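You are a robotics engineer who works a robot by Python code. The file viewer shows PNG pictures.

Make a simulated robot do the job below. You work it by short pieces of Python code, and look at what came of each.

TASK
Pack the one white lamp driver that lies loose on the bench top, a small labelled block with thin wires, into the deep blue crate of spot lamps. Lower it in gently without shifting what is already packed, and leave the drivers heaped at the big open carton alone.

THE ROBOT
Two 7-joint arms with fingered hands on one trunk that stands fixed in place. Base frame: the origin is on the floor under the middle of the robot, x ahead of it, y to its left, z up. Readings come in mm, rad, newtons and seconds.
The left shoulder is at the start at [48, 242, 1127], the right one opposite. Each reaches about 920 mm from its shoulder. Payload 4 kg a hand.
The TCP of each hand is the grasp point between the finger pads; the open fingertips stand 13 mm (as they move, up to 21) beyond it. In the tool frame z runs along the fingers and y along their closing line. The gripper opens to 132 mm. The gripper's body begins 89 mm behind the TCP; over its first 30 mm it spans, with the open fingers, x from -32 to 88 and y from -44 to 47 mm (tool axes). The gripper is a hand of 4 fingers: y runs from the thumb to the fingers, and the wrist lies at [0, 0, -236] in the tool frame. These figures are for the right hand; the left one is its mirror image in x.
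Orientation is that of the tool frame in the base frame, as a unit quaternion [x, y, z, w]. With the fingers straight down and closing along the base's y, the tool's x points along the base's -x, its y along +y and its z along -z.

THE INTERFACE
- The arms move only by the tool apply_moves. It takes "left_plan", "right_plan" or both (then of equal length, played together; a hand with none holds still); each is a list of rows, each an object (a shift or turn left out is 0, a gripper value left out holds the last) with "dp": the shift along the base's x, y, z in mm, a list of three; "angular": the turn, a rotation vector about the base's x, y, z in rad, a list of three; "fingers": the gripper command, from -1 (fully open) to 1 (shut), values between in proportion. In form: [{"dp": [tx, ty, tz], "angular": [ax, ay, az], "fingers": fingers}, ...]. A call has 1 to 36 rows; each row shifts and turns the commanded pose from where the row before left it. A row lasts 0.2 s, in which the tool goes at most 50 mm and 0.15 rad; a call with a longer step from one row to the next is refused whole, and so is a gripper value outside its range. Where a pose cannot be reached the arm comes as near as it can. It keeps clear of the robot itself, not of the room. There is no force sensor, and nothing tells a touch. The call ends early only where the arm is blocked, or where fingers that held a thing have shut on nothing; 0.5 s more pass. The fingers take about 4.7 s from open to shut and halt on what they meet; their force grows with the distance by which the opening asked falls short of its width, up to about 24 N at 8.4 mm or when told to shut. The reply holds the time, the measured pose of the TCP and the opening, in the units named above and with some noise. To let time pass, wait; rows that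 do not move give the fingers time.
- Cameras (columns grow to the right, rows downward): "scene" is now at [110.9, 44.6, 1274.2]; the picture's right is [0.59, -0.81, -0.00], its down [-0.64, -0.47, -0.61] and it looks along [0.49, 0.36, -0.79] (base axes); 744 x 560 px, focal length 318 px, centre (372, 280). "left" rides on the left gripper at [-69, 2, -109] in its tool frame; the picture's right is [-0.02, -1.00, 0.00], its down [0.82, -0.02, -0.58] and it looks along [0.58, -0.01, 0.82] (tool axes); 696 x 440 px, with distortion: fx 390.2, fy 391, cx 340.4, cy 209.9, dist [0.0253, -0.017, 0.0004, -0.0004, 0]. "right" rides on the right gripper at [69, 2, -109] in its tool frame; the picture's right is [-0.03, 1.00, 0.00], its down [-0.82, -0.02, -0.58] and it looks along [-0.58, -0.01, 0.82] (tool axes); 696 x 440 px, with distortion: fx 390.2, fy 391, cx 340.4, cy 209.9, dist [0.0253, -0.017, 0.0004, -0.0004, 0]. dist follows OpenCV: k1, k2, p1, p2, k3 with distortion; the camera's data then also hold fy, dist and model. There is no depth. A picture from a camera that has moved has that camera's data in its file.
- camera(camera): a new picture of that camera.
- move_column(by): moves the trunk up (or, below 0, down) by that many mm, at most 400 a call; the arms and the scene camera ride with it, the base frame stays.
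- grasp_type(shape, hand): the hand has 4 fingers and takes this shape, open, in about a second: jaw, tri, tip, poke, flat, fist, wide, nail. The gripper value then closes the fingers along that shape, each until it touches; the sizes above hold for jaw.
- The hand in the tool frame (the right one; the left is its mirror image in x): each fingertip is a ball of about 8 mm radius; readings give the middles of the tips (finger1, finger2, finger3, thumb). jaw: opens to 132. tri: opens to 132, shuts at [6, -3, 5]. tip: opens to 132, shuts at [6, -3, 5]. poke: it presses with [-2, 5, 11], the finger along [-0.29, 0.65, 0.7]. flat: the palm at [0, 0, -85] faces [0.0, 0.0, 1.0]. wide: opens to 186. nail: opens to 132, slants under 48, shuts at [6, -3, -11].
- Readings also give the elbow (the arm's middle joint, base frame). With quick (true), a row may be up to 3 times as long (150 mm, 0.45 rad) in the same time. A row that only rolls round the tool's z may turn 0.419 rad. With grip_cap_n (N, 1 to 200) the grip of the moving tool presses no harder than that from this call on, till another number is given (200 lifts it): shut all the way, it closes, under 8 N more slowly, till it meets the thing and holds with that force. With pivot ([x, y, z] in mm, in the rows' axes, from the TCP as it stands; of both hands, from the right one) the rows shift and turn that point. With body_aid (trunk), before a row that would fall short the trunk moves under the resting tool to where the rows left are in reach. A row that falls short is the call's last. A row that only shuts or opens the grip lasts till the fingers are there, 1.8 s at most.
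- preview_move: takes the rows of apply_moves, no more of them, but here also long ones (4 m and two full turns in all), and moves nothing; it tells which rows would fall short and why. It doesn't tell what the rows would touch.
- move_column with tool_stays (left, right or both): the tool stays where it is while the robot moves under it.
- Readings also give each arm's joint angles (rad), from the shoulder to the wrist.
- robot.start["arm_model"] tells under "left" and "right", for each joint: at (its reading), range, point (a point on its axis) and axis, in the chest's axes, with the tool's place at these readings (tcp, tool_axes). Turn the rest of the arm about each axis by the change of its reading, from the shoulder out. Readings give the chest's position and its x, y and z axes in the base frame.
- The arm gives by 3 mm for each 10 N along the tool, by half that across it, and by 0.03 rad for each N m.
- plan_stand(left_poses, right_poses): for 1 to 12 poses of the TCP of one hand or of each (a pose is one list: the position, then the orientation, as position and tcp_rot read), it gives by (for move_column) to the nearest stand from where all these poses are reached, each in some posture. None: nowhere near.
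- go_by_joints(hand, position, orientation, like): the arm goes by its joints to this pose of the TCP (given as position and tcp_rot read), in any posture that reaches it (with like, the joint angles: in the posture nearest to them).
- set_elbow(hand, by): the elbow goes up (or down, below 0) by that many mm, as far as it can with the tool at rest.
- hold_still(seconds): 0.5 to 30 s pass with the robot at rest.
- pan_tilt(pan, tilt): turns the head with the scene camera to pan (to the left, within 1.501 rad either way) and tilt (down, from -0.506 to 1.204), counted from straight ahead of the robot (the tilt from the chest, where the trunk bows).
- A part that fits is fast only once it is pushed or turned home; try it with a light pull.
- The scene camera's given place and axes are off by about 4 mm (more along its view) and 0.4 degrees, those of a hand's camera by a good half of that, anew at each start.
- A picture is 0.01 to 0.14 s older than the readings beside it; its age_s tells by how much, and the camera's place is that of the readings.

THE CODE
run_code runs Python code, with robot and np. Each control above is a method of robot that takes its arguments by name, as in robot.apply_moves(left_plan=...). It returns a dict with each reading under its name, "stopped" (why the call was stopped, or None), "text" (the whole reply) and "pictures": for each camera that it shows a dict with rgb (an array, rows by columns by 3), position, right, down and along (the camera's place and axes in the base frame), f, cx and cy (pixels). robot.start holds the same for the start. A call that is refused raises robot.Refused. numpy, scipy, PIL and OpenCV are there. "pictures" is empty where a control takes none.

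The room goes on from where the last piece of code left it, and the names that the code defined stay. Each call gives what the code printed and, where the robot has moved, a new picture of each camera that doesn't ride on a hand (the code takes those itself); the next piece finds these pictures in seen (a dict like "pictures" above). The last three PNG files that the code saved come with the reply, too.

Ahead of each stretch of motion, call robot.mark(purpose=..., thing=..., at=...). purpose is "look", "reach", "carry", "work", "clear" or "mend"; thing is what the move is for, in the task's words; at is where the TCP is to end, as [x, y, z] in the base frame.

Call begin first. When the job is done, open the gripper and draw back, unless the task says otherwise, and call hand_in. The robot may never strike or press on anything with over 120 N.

Request:
begin()

```text
The code runs in /workdir/runs/start0.
t: 0.0
left_position: [386.2, 466.3, 1039.3]
left_tcp_rot: [0.0, 1.0, 0.0, -0.001]
left_gripper_width: 132.1
left_shape: jaw
left_fingertips: [[-18.7, 73.7, 5.0], [19.2, 74.6, 5.1], [17.6, -73.5, 4.7], [-18.0, -73.7, 5.2]]
left_joint angles: [1.497, 1.449, -0.923, 1.957, -1.405, 2.011, -1.033]
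left_elbow: [115.8, 588.0, 1134.6]
right_position: [534.7, 97.0, 978.4]
right_tcp_rot: [0.0, 1.0, 0.0, -0.001]
right_gripper_width: 132.3
right_shape: jaw
right_fingertips: [[17.3, 73.9, 5.0], [-18.6, 74.1, 5.3], [-18.0, -74.5, 5.6], [18.9, -74.3, 4.6]]
right_joint angles: [1.606, -0.089, -1.173, 1.178, 1.339, -1.913, -0.36]
right_elbow: [397.5, -183.0, 1113.5]
trunk travel left (down, up): [-355.0, 401.0]
chest position: [29.6, 0.8, 1128.6]
chest axes: [[0.9942, 0.0, -0.1071], [0.0, 1.0, -0.0001], [0.1071, 0.0001, 0.9942]]
head pan, tilt: [0.63, 0.915]
at 0 s; pictures: scene
```

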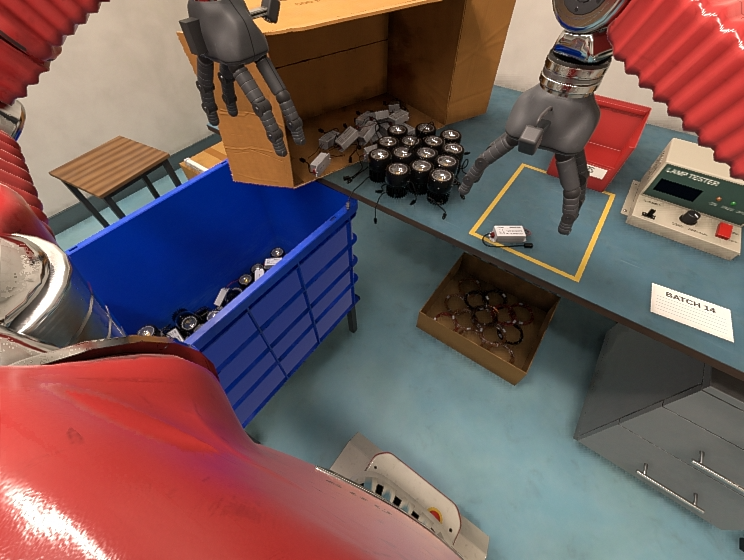

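```python
from PIL import Image
import cv2
print(robot.start.keys())
print(robot.start['arm_model'])
P={}
for c in ['scene','left','right']:
    r=robot.camera(camera=c)
    p=r['pictures'][c]; P[c]=p
    print(c,{k:v for k,v in p.items() if k!='rgb'})
    im=Image.fromarray(p['rgb']); im=im.resize((im.width*2,im.height*2),Image.LANCZOS); im.save(c+'0.png')
```

```text
dict_keys(['stopped', 'text', 't', 'left_position', 'left_tcp_rot', 'left_gripper_width', 'left_shape', 'left_fingertips', 'left_joint angles', 'left_elbow', 'right_position', 'right_tcp_rot', 'right_gripper_width', 'right_shape', 'right_fingertips', 'right_joint angles', 'right_elbow', 'trunk travel left (down, up)', 'chest position', 'chest axes', 'head pan, tilt', 'pictures', 'arm_model'])
{'left': {'at': [1.49749, 1.44845, -0.9238, 1.95599, -1.40482, 2.01149, -1.03358], 'range': [[-1.15192, 2.96706], [-0.40143, 2.56563], [-2.56563, 2.56563], [0.03491, 2.51327], [-2.86234, 2.86234], [-2.00713, 2.00713], [-3.00197, 3.00197]], 'point': [[18.9, 170.3, 1.4], [18.9, 242.3, 1.4], [31.8, 347.6, 0.5], [87.6, 590.3, 15.1], [176.6, 569.1, 74.2], [337.9, 466.3, 186.8], [343.8, 466.3, 132.1]], 'axis': [[0.0, -1.0, -0.0001], [0.0723, -0.0001, 0.9974], [-0.1218, -0.9925, 0.0088], [0.539, -0.0735, -0.8391], [-0.7266, 0.4633, -0.5073], [0.5093, 0.8589, 0.0549], [-0.1072, 0.0, 0.9942]], 'slides': [False, False, False, False, False, False, False], 'tcp': [363.3, 466.3, -48.2], 'tool_axes': [[-0.9942, 0.0005, -0.1072], [0.0005, 1.0, 0.0], [0.1072, 0.0, -0.9942]]}, 'right': {'at': [1.60535, -0.08884, -1.17234, 1.1774, 1.33884, -1.91288, -0.35936], 'range': [[-1.15192, 2.96706], [-0.40143, 2.56563], [-2.56563, 2.56563], [0.03491, 2.51327], [-2.86234, 2.86234], [-2.00713, 2.00713], [-3.00197, 3.00197]], 'point': [[18.9, -170.5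, 1.4], [18.9, -242.5, 1.4], [124.5, -233.1, 5.1], [367.9, -182.8, 25.7], [428.0, -99.0, 60.7], [493.1, 96.7, 142.6], [499.0, 96.7, 87.9]], 'axis': [[0.0, -1.0, -0.0001], [0.0354, 0.0001, -0.9994], [0.9954, 0.0887, 0.0352], [0.0018, -0.3865, 0.9223], [0.2934, 0.8819, 0.369], [0.9308, -0.3515, 0.1002], [0.107, 0.0, -0.9943]], 'slides': [False, False, False, False, False, False, False], 'tcp': [518.4, 96.7, -92.4], 'tool_axes': [[-0.9943, -0.0002, -0.107], [-0.0002, 1.0, 0.0], [0.107, 0.0, -0.9943]]}}
scene {'position': array([ 110.9,   44.6, 1274.2]), 'right': array([ 5.898e-01, -8.076e-01, -5.000e-04]), 'down': array([-0.6399, -0.467 , -0.6102]), 'along': array([ 0.4926,  0.3602, -0.7922]), 'f': 318.2, 'cx': 372.0, 'cy': 280.0, 'age_s': 0.025}
left {'position': array([ 453.9,  467.7, 1148.8]), 'right': array([ 2.400e-02, -9.997e-01,  3.000e-04]), 'down': array([-0.8167, -0.0195,  0.5766]), 'along': array([-0.5764, -0.0141, -0.817 ]), 'f': 390.2, 'cx': 340.4, 'cy': 209.9, 'fy': 391.0, 'dist': array([ 0.0253, -0.017 ,  0.0004, -0.0004,  0.    ]), 'model': 'radial', 'age_s': 0.03}
right {'position': array([ 466.2,   97.6, 1086.8]), 'right': array([0.0252, 0.9997, 0.    ]), 'down': array([ 0.8173, -0.0206,  0.5759]), 'along': array([ 0.5757, -0.0145, -0.8176]), 'f': 390.2, 'cx': 340.4, 'cy': 209.9, 'fy': 391.0, 'dist': array([ 0.0253, -0.017 ,  0.0004, -0.0004,  0.    ]), 'model': 'radial', 'age_s': 0.02}
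at 0 s; pictures: scene0.png, left0.png, right0.png
```

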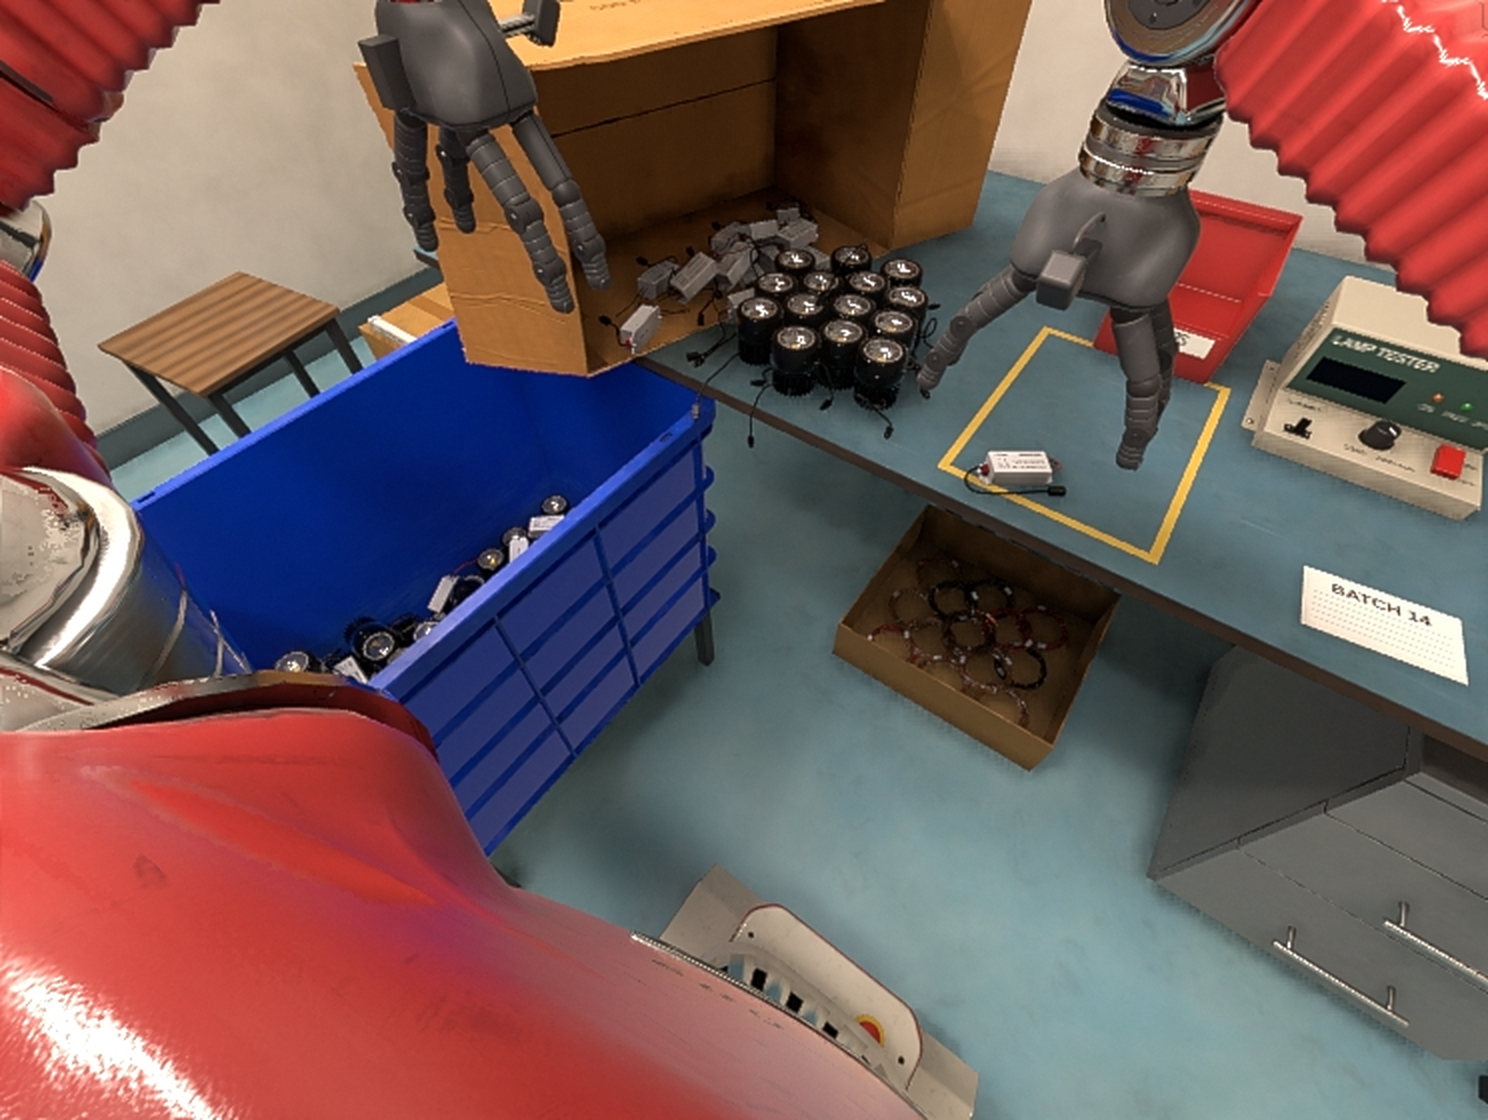

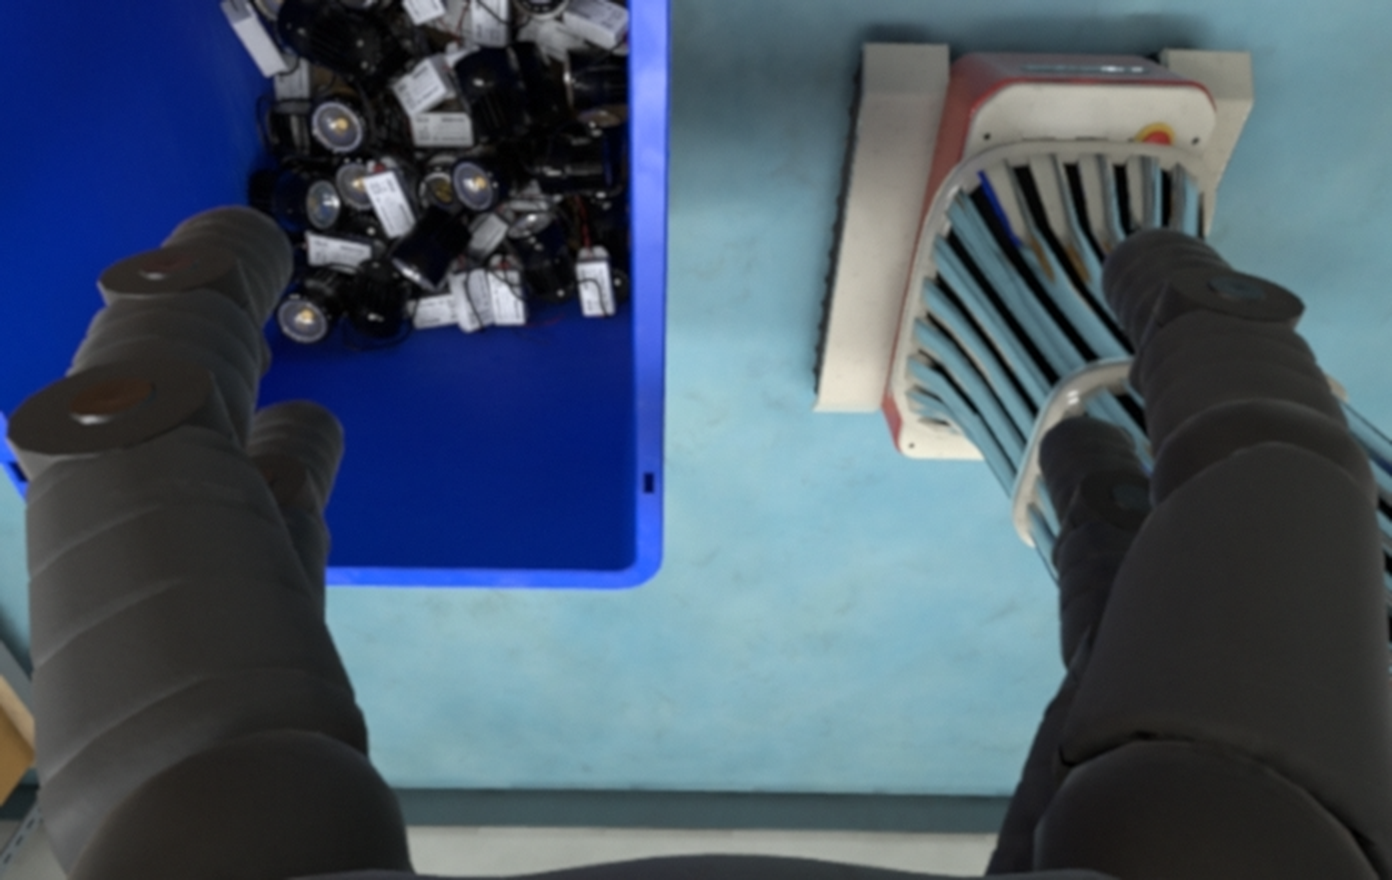

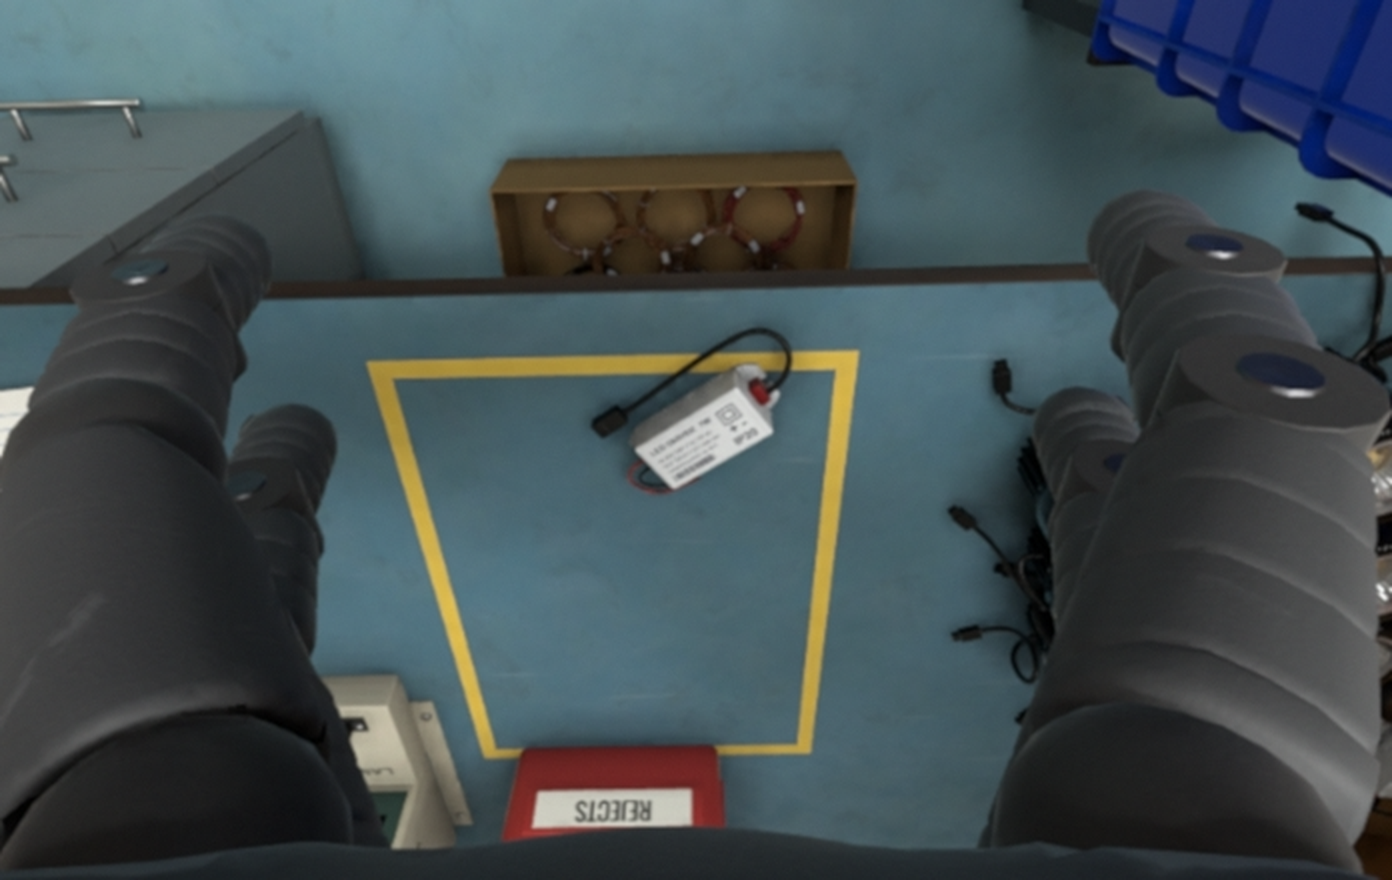

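```python
def ray(p,u,v):
    if 'dist' in p:
        K=np.array([[p['f'],0,p['cx']],[0,p['fy'],p['cy']],[0,0,1]])
        x,y=cv2.undistortPoints(np.array([[[u,v]]],float),K,np.array(p['dist']))[0,0]
    else:
        x=(u-p['cx'])/p['f']; y=(v-p['cy'])/p['f']
    d=p['along']+x*p['right']+y*p['down']
    return np.array(p['position'],float),d/np.linalg.norm(d)
def tri(*obs):
    A=np.zeros((3,3));b=np.zeros(3);R=[]
    for p,u,v in obs:
        o,d=ray(p,u,v);M=np.eye(3)-np.outer(d,d);A+=M;b+=M@o;R.append((o,M))
    X=np.linalg.solve(A,b)
    return X.round(1),[round(float(np.linalg.norm(M@(X-o))),1) for o,M in R]
def onz(p,u,v,z):
    o,d=ray(p,u,v);return (o+d*(z-o[2])/d[2]).round(1)
def proj(p,X):
    q=np.array(X,float)-p['position']; c=np.array([q@p['right'],q@p['down'],q@p['along']])
    if 'dist' in p:
        K=np.array([[p['f'],0,p['cx']],[0,p['fy'],p['cy']],[0,0,1]])
        return cv2.projectPoints(c[None],np.zeros(3),np.zeros(3),K,np.array(p['dist']))[0][0,0]
    return np.array([p['cx']+p['f']*c[0]/c[2],p['cy']+p['f']*c[1]/c[2]])
from PIL import ImageDraw
def crop(p,x0,y0,x1,y1,s,name,grid=10,gain=1.0,pts=None):
    a=p['rgb'][y0:y1,x0:x1]
    if gain!=1: a=(255*(a/255.)**(1/gain)).astype(np.uint8)
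    im=Image.fromarray(a).resize(((x1-x0)*s,(y1-y0)*s),Image.BICUBIC)
    d=ImageDraw.Draw(im)
    for x in range((x0//grid+1)*grid,x1,grid):
        X=(x-x0+.5)*s; d.line([X,0,X,8],fill='yellow'); d.text((X+2,8),str(x),fill='yellow')
    for y in range((y0//grid+1)*grid,y1,grid):
        Y=(y-y0+.5)*s; d.line([0,Y,8,Y],fill='yellow'); d.text((10,Y-5),str(y),fill='yellow')
    if pts is not None:
        for u,v in pts:
            X=(u-x0+.5)*s;Y=(v-y0+.5)*s; d.ellipse([X-3,Y-3,X+3,Y+3],outline='lime')
    im.save(name)
crop(P['scene'],460,200,560,270,12,'a.png')
crop(P['right'],280,150,440,260,8,'b.png')
for n,a,b in [('nl',(469.5,233),(429,175.5)),('nr',(578.5,281),(184,181)),('fl',(522.5,163.5),(405.5,376)),('fr',(615,194.5),(242.5,379))]:
    print(n,tri((P['scene'],*a),(P['right'],*b)))
```

```text
nl (array([640.3, 170.3, 790.2]), [0.4, 0.4])
nr (array([650.4, -54.5, 779.1]), [4.7, 4.7])
fl (array([712.9, 134.8, 933.7]), [0.9, 0.9])
fr (array([983.5, -56.5, 774.5]), [7.0, 7.0])
at 0 s; pictures: a.png, b.png
```

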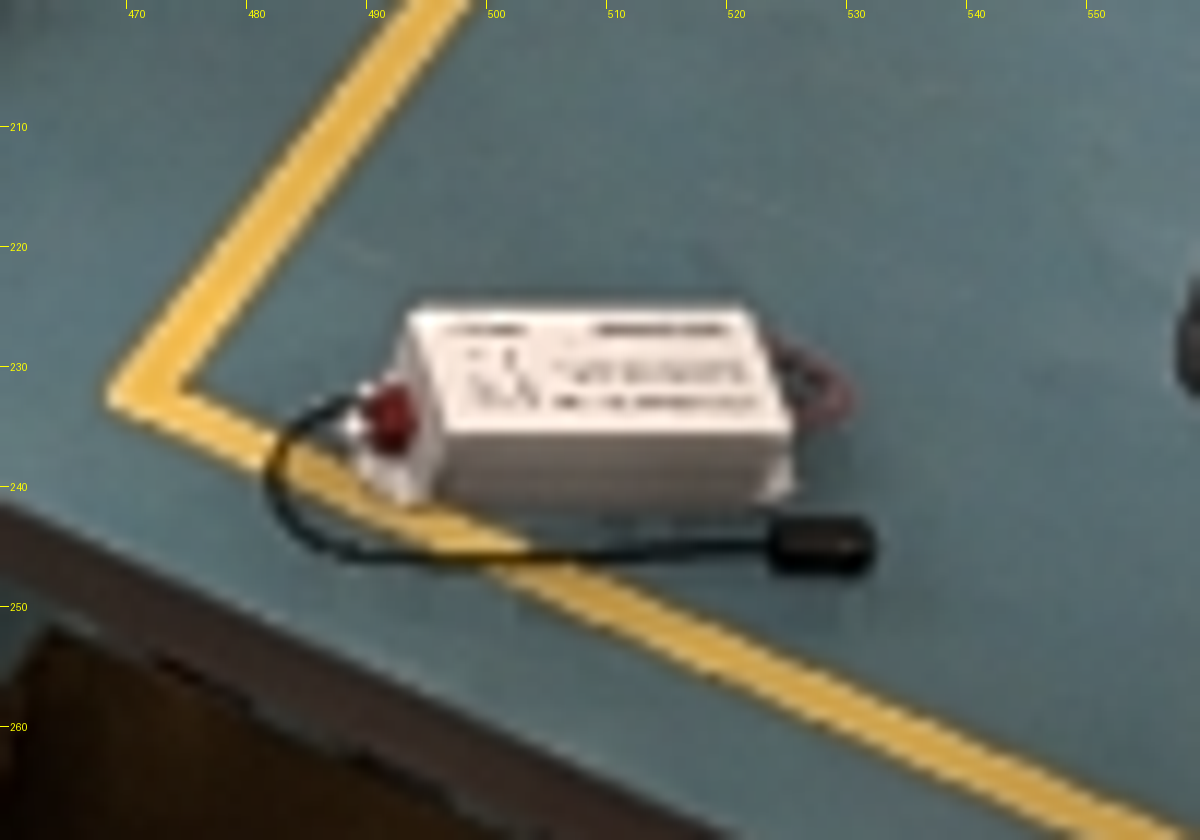

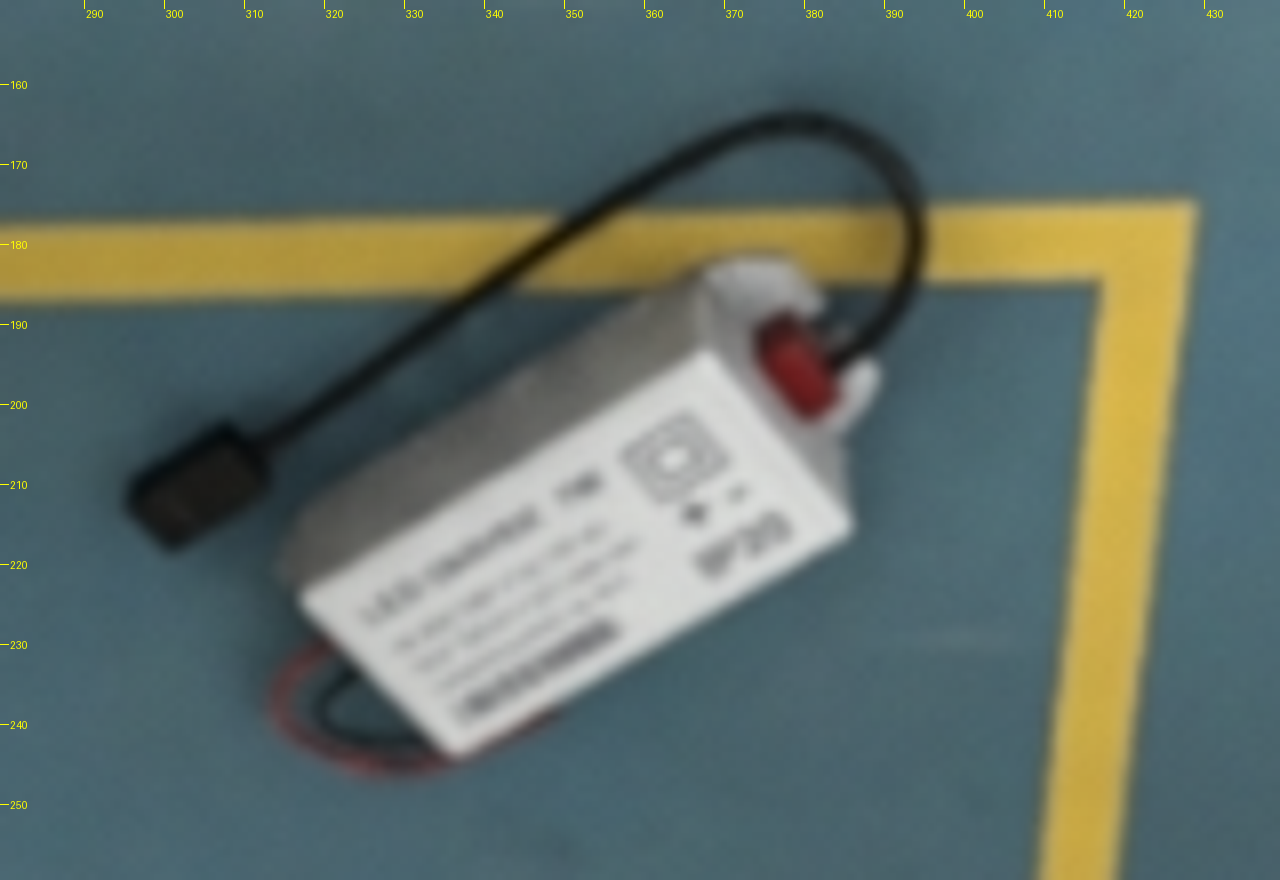

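```python
S,Rr,L=P['scene'],P['right'],P['left']
cs=[('nl',(496.3,235.5),(367.5,193)),('nr',(525.3,235.5),(316.5,224.5)),('fr',(521.3,225),(336.5,244.5)),('fl',(493.5,225),(386.3,215.5)),('nl base',(495.5,241.3),(366,183.5)),('plug',(528,245),(304,210.5)),('y',(468,232.7),(429.3,174.7))]
for n,a,b in cs:
    print(n,tri((S,*a),(Rr,*b)),[onz(Rr,*b,z) for z in (780,800,810)])
crop(S,50,140,380,460,4,'a.png',grid=20,gain=1.3)
crop(L,0,0,360,310,4,'b.png',grid=20,gain=1.6)
crop(Rr,480,0,696,200,5,'c.png',grid=20,gain=1.3)
```

```text
nl (array([644. , 116.3, 810.4]), [0.4, 0.4]) [array([663.6, 117.9, 780. ]), array([650.7, 116.6, 800. ]), array([644.3, 115.9, 810. ])]
nr (array([675.2,  69.8, 812.7]), [1.6, 1.6]) [array([699.2,  68.1, 780. ]), array([684.,  70., 800.]), array([676.4,  71. , 810. ])]
fr (array([693.3,  87. , 818.8]), [1.5, 1.5]) [array([725.4,  87.1, 780. ]), array([708.5,  87.8, 800. ]), array([700.1,  88.1, 810. ])]
fl (array([663.9, 132.5, 815.7]), [0.5, 0.5]) [array([690. , 136.6, 780. ]), array([675.4, 134. , 800. ]), array([668.1, 132.7, 810. ])]
nl base (array([644.5, 114.6, 794.6]), [0.9, 0.9]) [array([653.2, 116.4, 780. ]), array([641.1, 115.2, 800. ]), array([635. , 114.6, 810. ])]
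plug (array([673.1,  56.9, 794.4]), [2.2, 2.2]) [array([682. ,  57.1, 780. ]), array([668. ,  59.8, 800. ]), array([660.9,  61.1, 810. ])]
y (array([640.4, 172.3, 788.8]), [1.0, 1.0]) [array([645.4, 173.4, 780. ]), array([633.8, 168.5, 800. ]), array([627.9, 166. , 810. ])]
at 0 s; pictures: a.png, b.png, c.png
```

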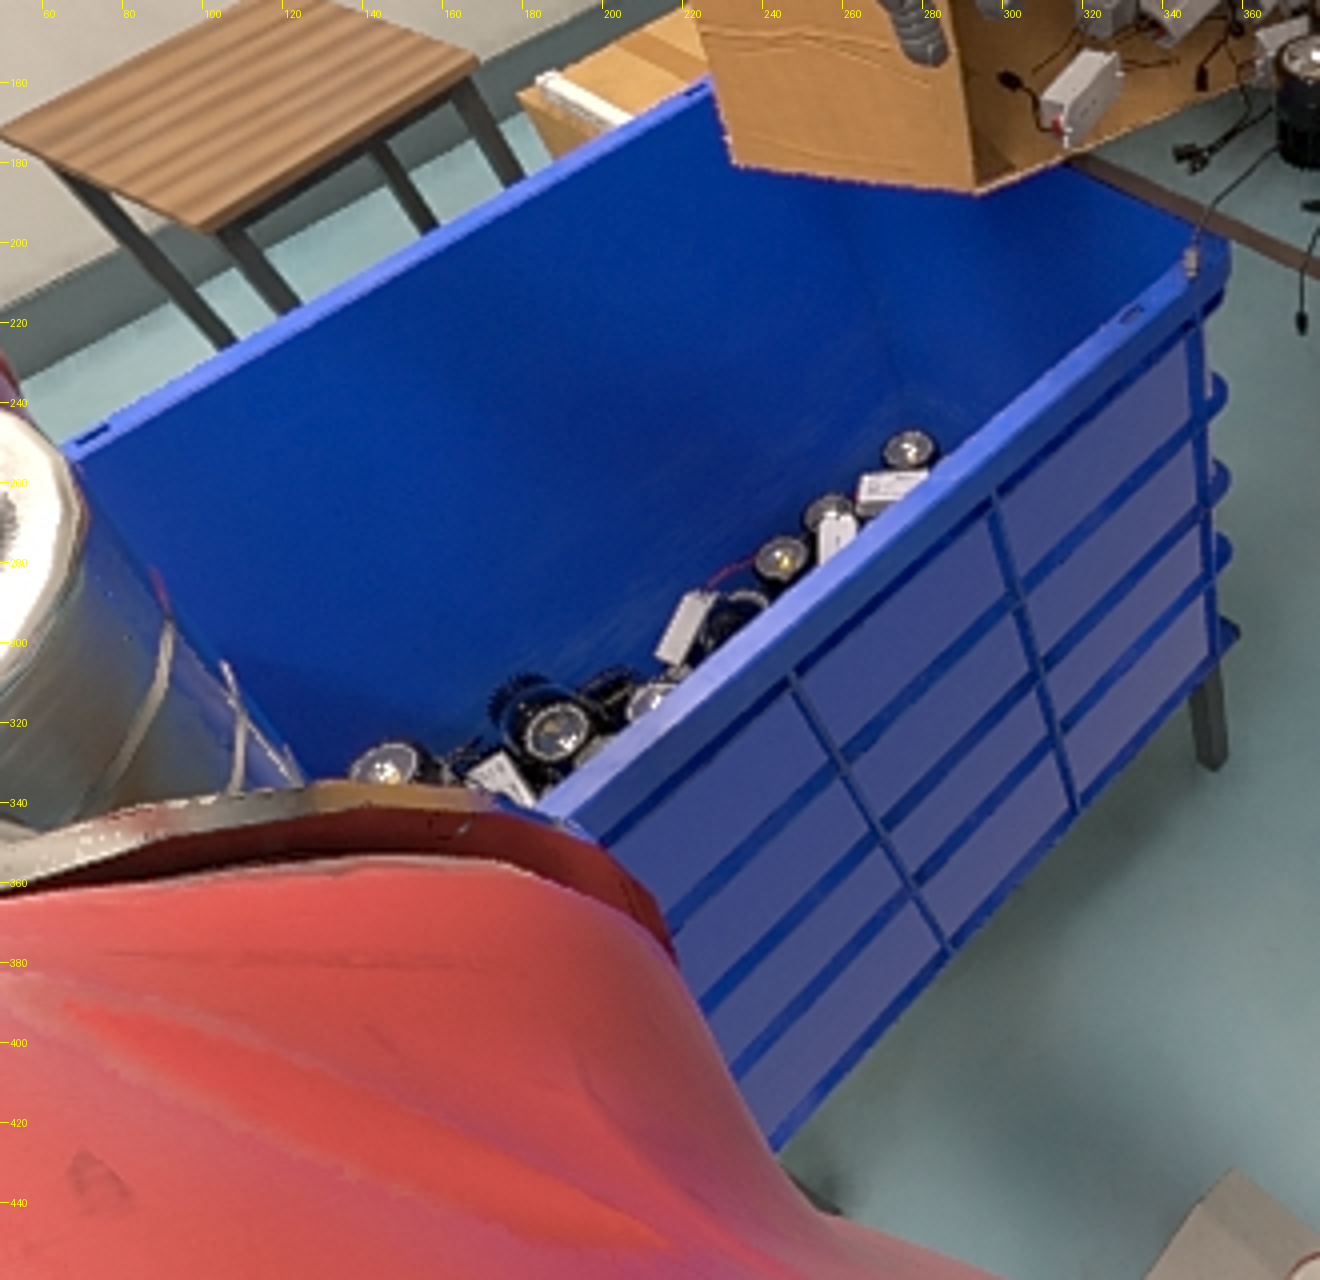

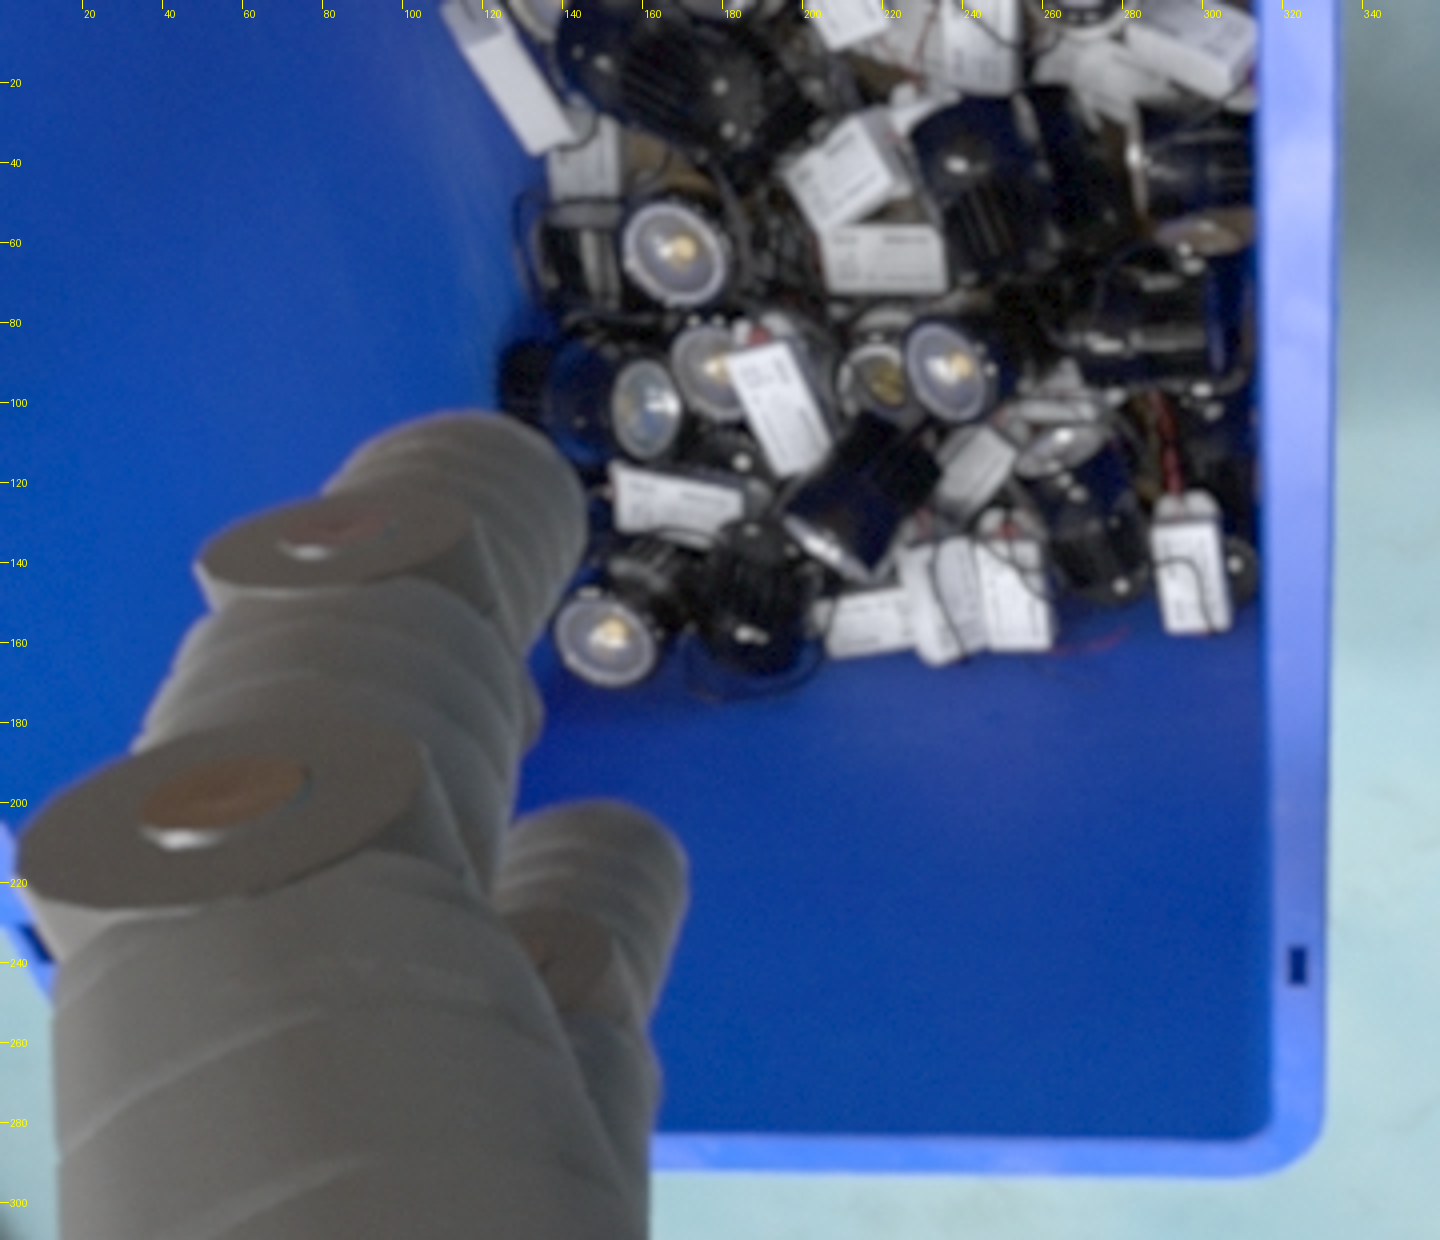

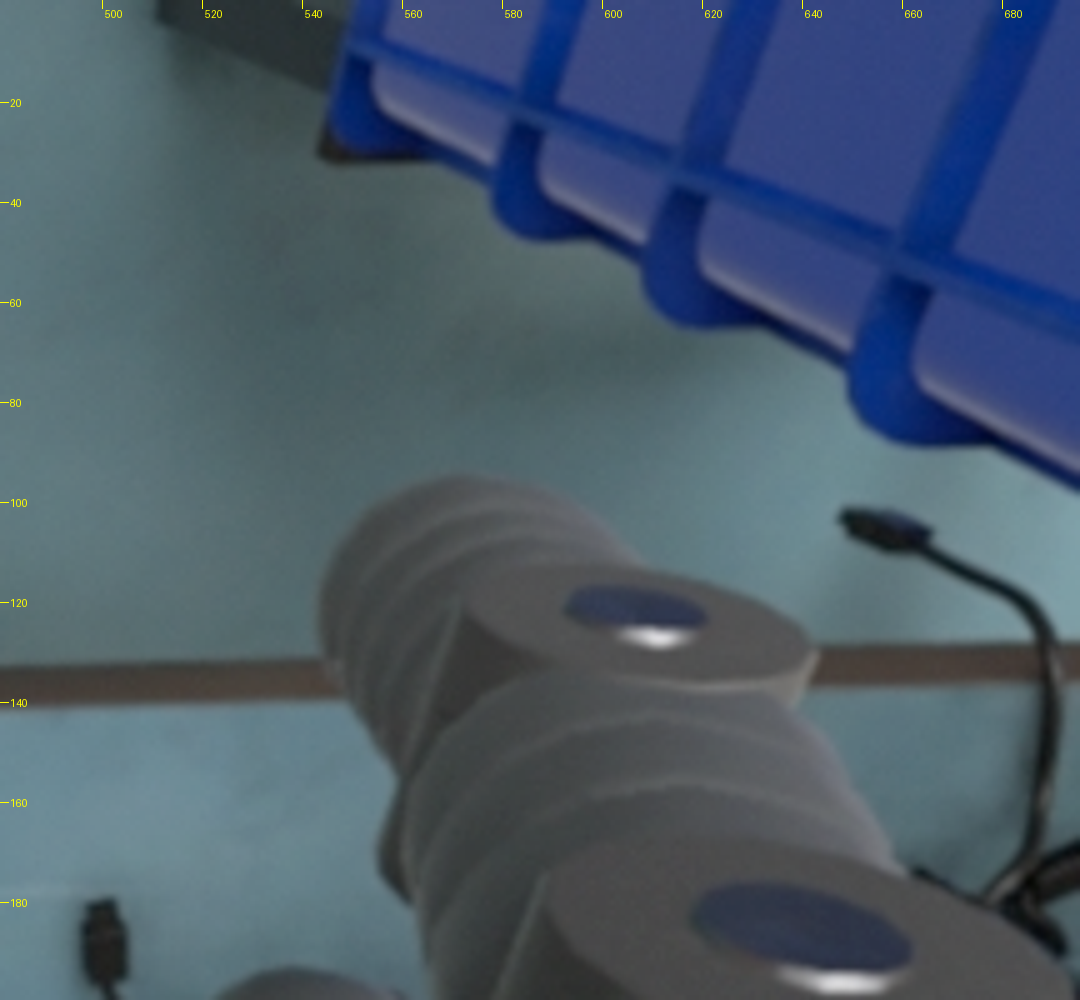

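```python
for n,a,b in [('slot',(72.5,248),(6,235)),('lamp1',(146,332.5),(151,159)),('lamp2',(188.5,322.5),(161,102)),('lamp3',(213,316),(168,63)),('drv',(215,305),(134,37))]:
    print(n,tri((S,*a),(L,*b)))
for z in (700,720,740,760,780):
    print(z,'L',onz(L,323.5,240.5,z),onz(L,317,283,z),onz(L,331,293,z),onz(L,314,0,z),onz(L,334,0,z),onz(L,6,235,z))
    print('   S',onz(S,332,218,z),onz(S,223,162,z),onz(S,72.5,248,z),onz(S,184,340,z),onz(S,355,198,z))
for z in (790,800):
    print('carton',onz(S,293,187,z),onz(S,233,180,z),onz(S,445,124,z),onz(S,487,112,z),'edge',onz(S,320,178,z),onz(S,743,372,z))
```

```text
slot (array([111.9, 906.7, 735.9]), [1.0, 1.0])
lamp1 (array([ 80.8, 831.9, 456. ]), [1.7, 1.7])
lamp2 (array([176.9, 809.5, 401.4]), [1.7, 1.7])
lamp3 (array([242. , 792.5, 369.8]), [1.2, 1.2])
drv (array([279.5, 862.8, 327. ]), [3.8, 3.8])
700 L [ 81.  483.8 700. ] [ -8.2 494.4 700. ] [-30.9 471.4 700. ] [397.3 493.  700. ] [397.8 472.7 700. ] [ 81.2 946.2 700. ]
   S [574.1 516.  700. ] [571.5 969.9 700. ] [112.3 962.3 700. ] [125.8 519.  700. ] [677.  518.2 700. ]
720 L [ 97.6 483.1 720. ] [ 12.4 493.2 720. ] [ -9.3 471.3 720. ] [399.8 491.9 720. ] [400.3 472.5 720. ] [ 97.8 924.9 720. ]
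   S [558.  499.6 720. ] [555.4 937.6 720. ] [112.3 930.3 720. ] [125.2 502.5 720. ] [657.3 501.7 720. ]
740 L [114.2 482.3 740. ] [ 33. 492. 740.] [ 12.3 471.1 740. ] [402.3 490.8 740. ] [402.8 472.2 740. ] [114.4 903.6 740. ]
   S [541.9 483.2 740. ] [539.4 905.4 740. ] [112.2 898.4 740. ] [124.7 485.9 740. ] [637.6 485.2 740. ]
760 L [130.9 481.6 760. ] [ 53.6 490.8 760. ] [ 33.9 470.9 760. ] [404.9 489.6 760. ] [405.3 472.  760. ] [131.  882.3 760. ]
   S [525.7 466.7 760. ] [523.3 873.2 760. ] [112.2 866.4 760. ] [124.2 469.4 760. ] [617.9 468.7 760. ]
780 L [147.5 480.9 780. ] [ 74.2 489.6 780. ] [ 55.5 470.8 780. ] [407.4 488.5 780. ] [407.8 471.8 780. ] [147.6 860.9 780. ]
   S [509.6 450.3 780. ] [507.3 841.  780. ] [112.1 834.5 780. ] [123.7 452.9 780. ] [598.1 452.2 780. ]
carton [531.6 594.6 790. ] [462.7 738.2 790. ] [1035.4  441.1  790. ] [1185.5  368.9  790. ] edge [599.  565.6 790. ] [ 608.1 -313.3  790. ]
carton [522.9 583.3 800. ] [455.4 723.8 800. ] [1016.3  432.9  800. ] [1163.4  362.2  800. ] edge [588.9 554.9 800. ] [ 597.8 -305.9  800. ]
at 0 s; pictures: none, as the robot has not moved
```

```python
from scipy.spatial.transform import Rotation as Rot
from scipy.interpolate import CubicSpline
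top=np.array([onz(Rr,*b,812) for n,a,b in cs[:4]])
print(top,top.mean(0),[np.linalg.norm(top[i]-top[(i+1)%4]).round(1) for i in range(4)])
ax=(top[1]-top[0])+(top[2]-top[3]); yaw=np.arctan2(ax[1],ax[0]); print(np.degrees(yaw))
def ease(n):
    t=np.linspace(0,1,n+1); return t*t*(3-2*t)
def bez(pts,s):
    pts=[np.array(p,float) for p in pts]
    from math import comb
    k=len(pts)-1
    tt=np.linspace(0,1,400)
    C=sum(comb(k,i)*((1-tt)**(k-i)*tt**i)[:,None]*pts[i] for i in range(k+1))
    l=np.r_[0,np.cumsum(np.linalg.norm(np.diff(C,axis=0),axis=1))]; l/=max(l[-1],1e-9)
    return np.stack([np.interp(s,l,C[:,j]) for j in range(3)],1)
def rows(pts,n,rot=(0,0,0),f=None,s=None,sr=None):
    s=ease(n) if s is None else s; sr=s if sr is None else sr
    X=bez(pts,s); out=[]
    for i in range(n):
        r={'dp':[float(v) for v in X[i+1]-X[i]],'angular':[float(v) for v in np.array(rot)*(sr[i+1]-sr[i])]}
        if f is not None: r['fingers']=float(f[0]+(f[1]-f[0])*(i+1)/n) if isinstance(f,tuple) else float(f)
        out.append(r)
    return out
def fw(w): return 1-2*w/132
st=robot.start
l0=np.array(st['left_position']); r0=np.array(st['right_position'])
G=top.mean(0)
lp=rows([l0,[560,250,1030],[G[0],G[1],980],[G[0],G[1],880]],20,rot=(0,0,yaw),f=(-1,fw(60)))
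rp=rows([r0,[490,-100,990],[420,-280,1010]],14)+[{'dp':[0,0,0]}]*6
print(max(np.linalg.norm(r['dp']) for r in lp),max(np.linalg.norm(r['dp']) for r in rp))
print(robot.preview_move(left_plan=lp+[{'dp':[0,0,-75]}],right_plan=rp+[{'dp':[0,0,0]}])['text'])
q=(Rot.from_rotvec([0,0,yaw])*Rot.from_quat([0,1,0,0])).as_quat()
for pos in ([300,650,400],[250,650,400],[350,700,350],[200,600,420]):
    print(pos,robot.plan_stand(left_poses=[pos+list(q)])['text'])
print(robot.plan_stand(left_poses=[[300,680,370]+list(q),[300,680,900]+list(q),[670,101,805]+list(q),[600,200,950]+list(q)])['text'])
```

```text
[[643.  115.8 812. ]
 [674.9  71.2 812. ]
 [698.4  88.2 812. ]
 [666.6 132.5 812. ]] [670.725 101.925 812.   ] [np.float64(54.8), np.float64(29.0), np.float64(54.5), np.float64(28.9)]
-54.37706069430438
38.97843060236907 42.10968955180689
every row is in reach
left fingertips at the last pose, as now bent (base frame): [[740.0, 131.0, 801.0], [719.0, 160.0, 801.0], [599.0, 74.0, 801.0], [620.0, 44.0, 801.0]]
right fingertips at the last pose, as now bent (base frame): [[401.0, -206.0, 1007.0], [437.0, -206.0, 1007.0], [437.0, -354.0, 1007.0], [401.0, -354.0, 1007.0]]
[300, 650, 400] by: -200.0
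[250, 650, 400] by: -200.0
[350, 700, 350] by: -300.0
[200, 600, 420] by: -100.0
by: -300.0
at 0 s; pictures: scene
```

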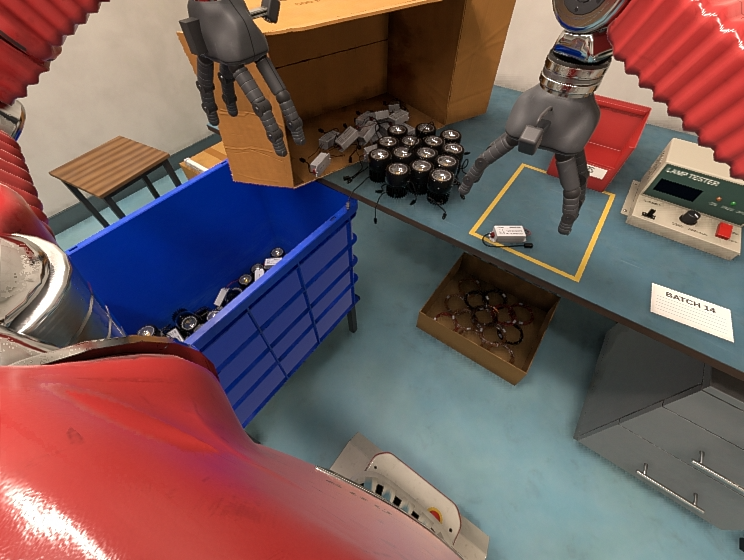

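```python
lp=rows([l0,[560,250,1030],[G[0],G[1],980],[G[0],G[1],875]],18,rot=(0,0,yaw),f=(-1,fw(60)))
rp=rows([r0,[500,-60,990],[450,-200,1000]],12)+[{'dp':[0,0,0]}]*6
robot.mark(purpose='reach',thing='white lamp driver',at=[float(G[0]),float(G[1]),807])
r=robot.apply_moves(left_plan=lp,right_plan=rp); print(r['text'])
c=robot.camera(camera='left'); L1=c['pictures']['left']; print(c['text'])
def save(p,name,s=2,gain=1):
    a=p['rgb']
    if gain!=1: a=(255*(a/255.)**(1/gain)).astype(np.uint8)
    im=Image.fromarray(a); im.resize((im.width*s,im.height*s),Image.LANCZOS).save(name)
save(L1,'a.png')
```

```text
t: 4.8
left_position: [669.8, 104.0, 877.4]
left_tcp_rot: [0.456, 0.89, 0.002, -0.001]
left_gripper_width: 60.2
left_shape: jaw
left_fingertips: [[-17.5, 38.0, 6.3], [17.1, 38.1, 6.6], [18.0, -37.8, 6.1], [-18.6, -38.5, 5.1]]
left_joint angles: [1.63, 0.218, -1.511, 0.922, -1.641, 1.585, -1.815]
left_elbow: [399.5, 288.3, 1112.3]
right_position: [448.3, -201.6, 1002.1]
right_tcp_rot: [0.0, 1.0, 0.0, -0.001]
right_gripper_width: 132.3
right_shape: jaw
right_fingertips: [[17.3, 73.9, 5.0], [-18.6, 74.1, 5.3], [-18.0, -74.5, 5.6], [18.9, -74.3, 4.6]]
right_joint angles: [1.782, 0.838, -1.363, 2.009, 1.759, -1.798, -0.372]
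right_elbow: [303.8, -484.1, 1164.1]
left joints allow a turn about the tool's z of: [1.047, -4.712]
right joints allow a turn about the tool's z of: [3.316, -2.618]
trunk travel left (down, up): [-355.0, 401.0]
chest position: [29.6, 0.6, 1129.0]
chest axes: [[0.9943, 0.0, -0.1068], [0.0, 1.0, 0.0001], [0.1068, -0.0001, 0.9943]]
head pan, tilt: [0.63, 0.915]
taken
at 5 s; pictures: scene, a.png
```

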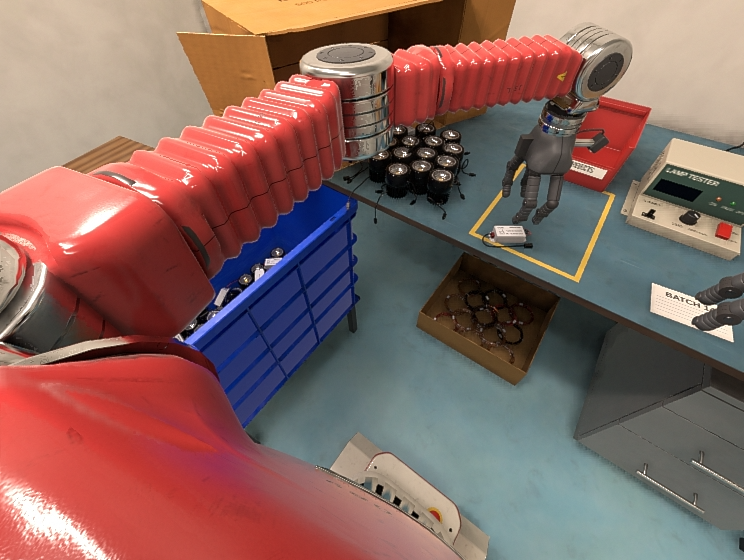

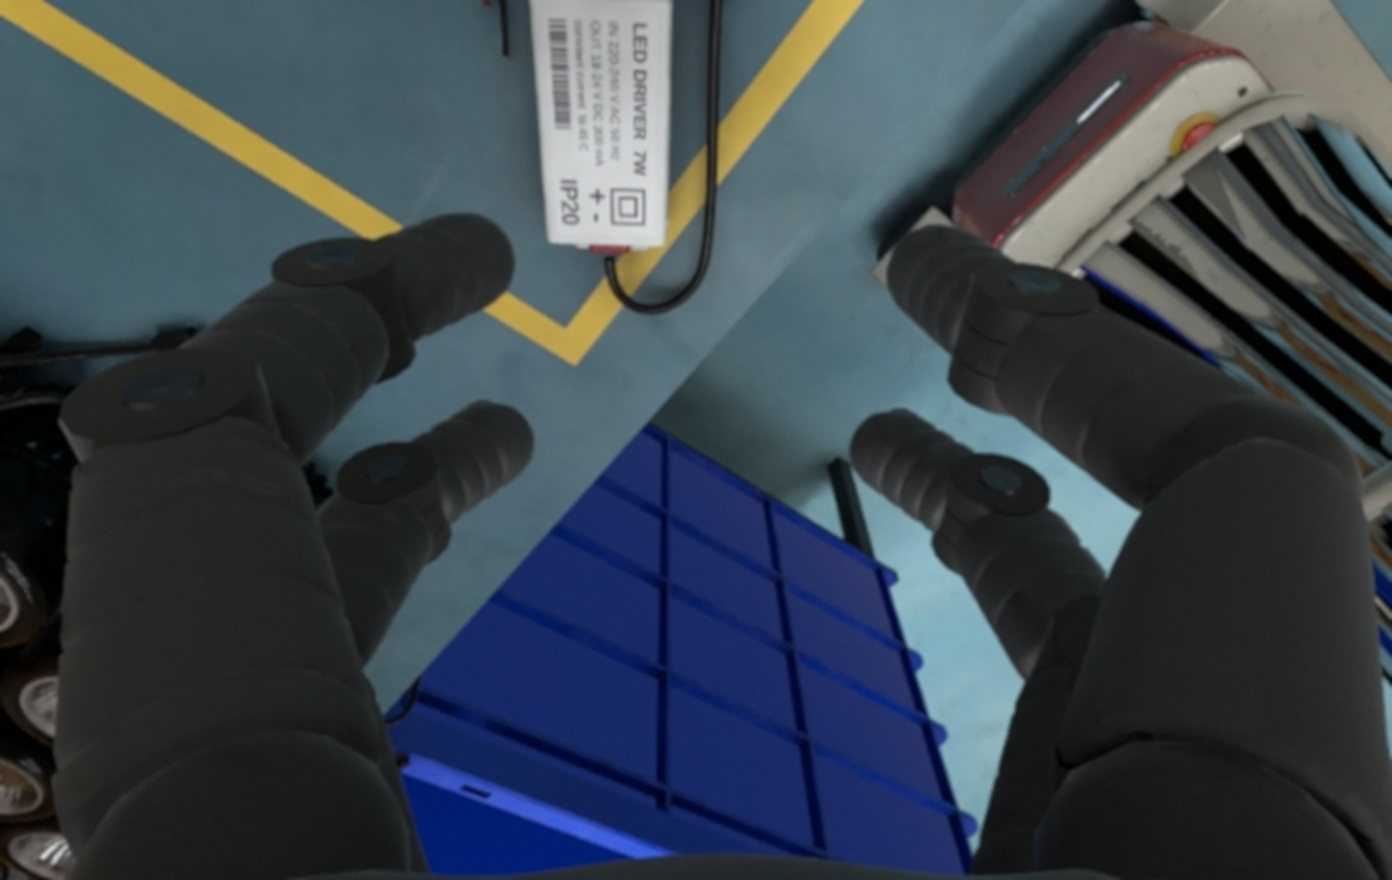

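```python
print({k:v for k,v in L1.items() if k!='rgb'})
for n,a,b,c in [('nl',(496.3,235.5),(367.5,193),(332,123)),('fl',(493.5,225),(386.3,215.5),(274.3,121)),('y',(468,232.7),(429.3,174.7),(288,183)),('yi',(474.5,232),(417.3,184.3),(283,163.5)),('sq',(499.5,232),(364,206.7),(314,103.5))]:
    print(n,tri((Rr,*b),(L1,*c)),tri((S,*a),(L1,*c)),tri((S,*a),(Rr,*b),(L1,*c)))
crop(L1,220,0,400,200,6,'a.png')
```

```text
{'position': array([710.6,  46.9, 986.5]), 'right': array([-0.7967, -0.6044, -0.0031]), 'down': array([-0.4941,  0.6483,  0.5792]), 'along': array([-0.3481,  0.463 , -0.8152]), 'f': 390.2, 'cx': 340.4, 'cy': 209.9, 'fy': 391.0, 'dist': array([ 0.0253, -0.017 ,  0.0004, -0.0004,  0.    ]), 'model': 'radial', 'age_s': 0.045}
nl (array([662.5, 118.3, 782.1]), [0.5, 0.5]) (array([664.9, 117.7, 791.2]), [2.0, 2.0]) (array([662.9, 118. , 788.8]), [4.2, 4.2, 1.8])
fl (array([688.6, 136.7, 782.2]), [0.4, 0.4]) (array([690.2, 135.2, 792.6]), [2.4, 2.4]) (array([688.4, 135.8, 789.7]), [4.6, 4.5, 2.0])
y (array([656.1, 178. , 761.9]), [0.1, 0.1]) (array([658.5, 175.7, 770.8]), [2.4, 2.4]) (array([656.6, 176.4, 768.7]), [4.2, 4.0, 2.2])
yi (array([666.7, 167.6, 761.7]), [0.2, 0.2]) (array([668.9, 164.9, 771.4]), [2.1, 2.1]) (array([666.9, 165.8, 769. ]), [4.1, 4.2, 2.0])
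sq (array([677. , 115. , 783.2]), [0.4, 0.4]) (array([678.7, 115.6, 791.3]), [2.8, 2.8]) (array([677.1, 115.5, 789.2]), [4.5, 3.8, 2.2])
at 5 s; pictures: a.png
```

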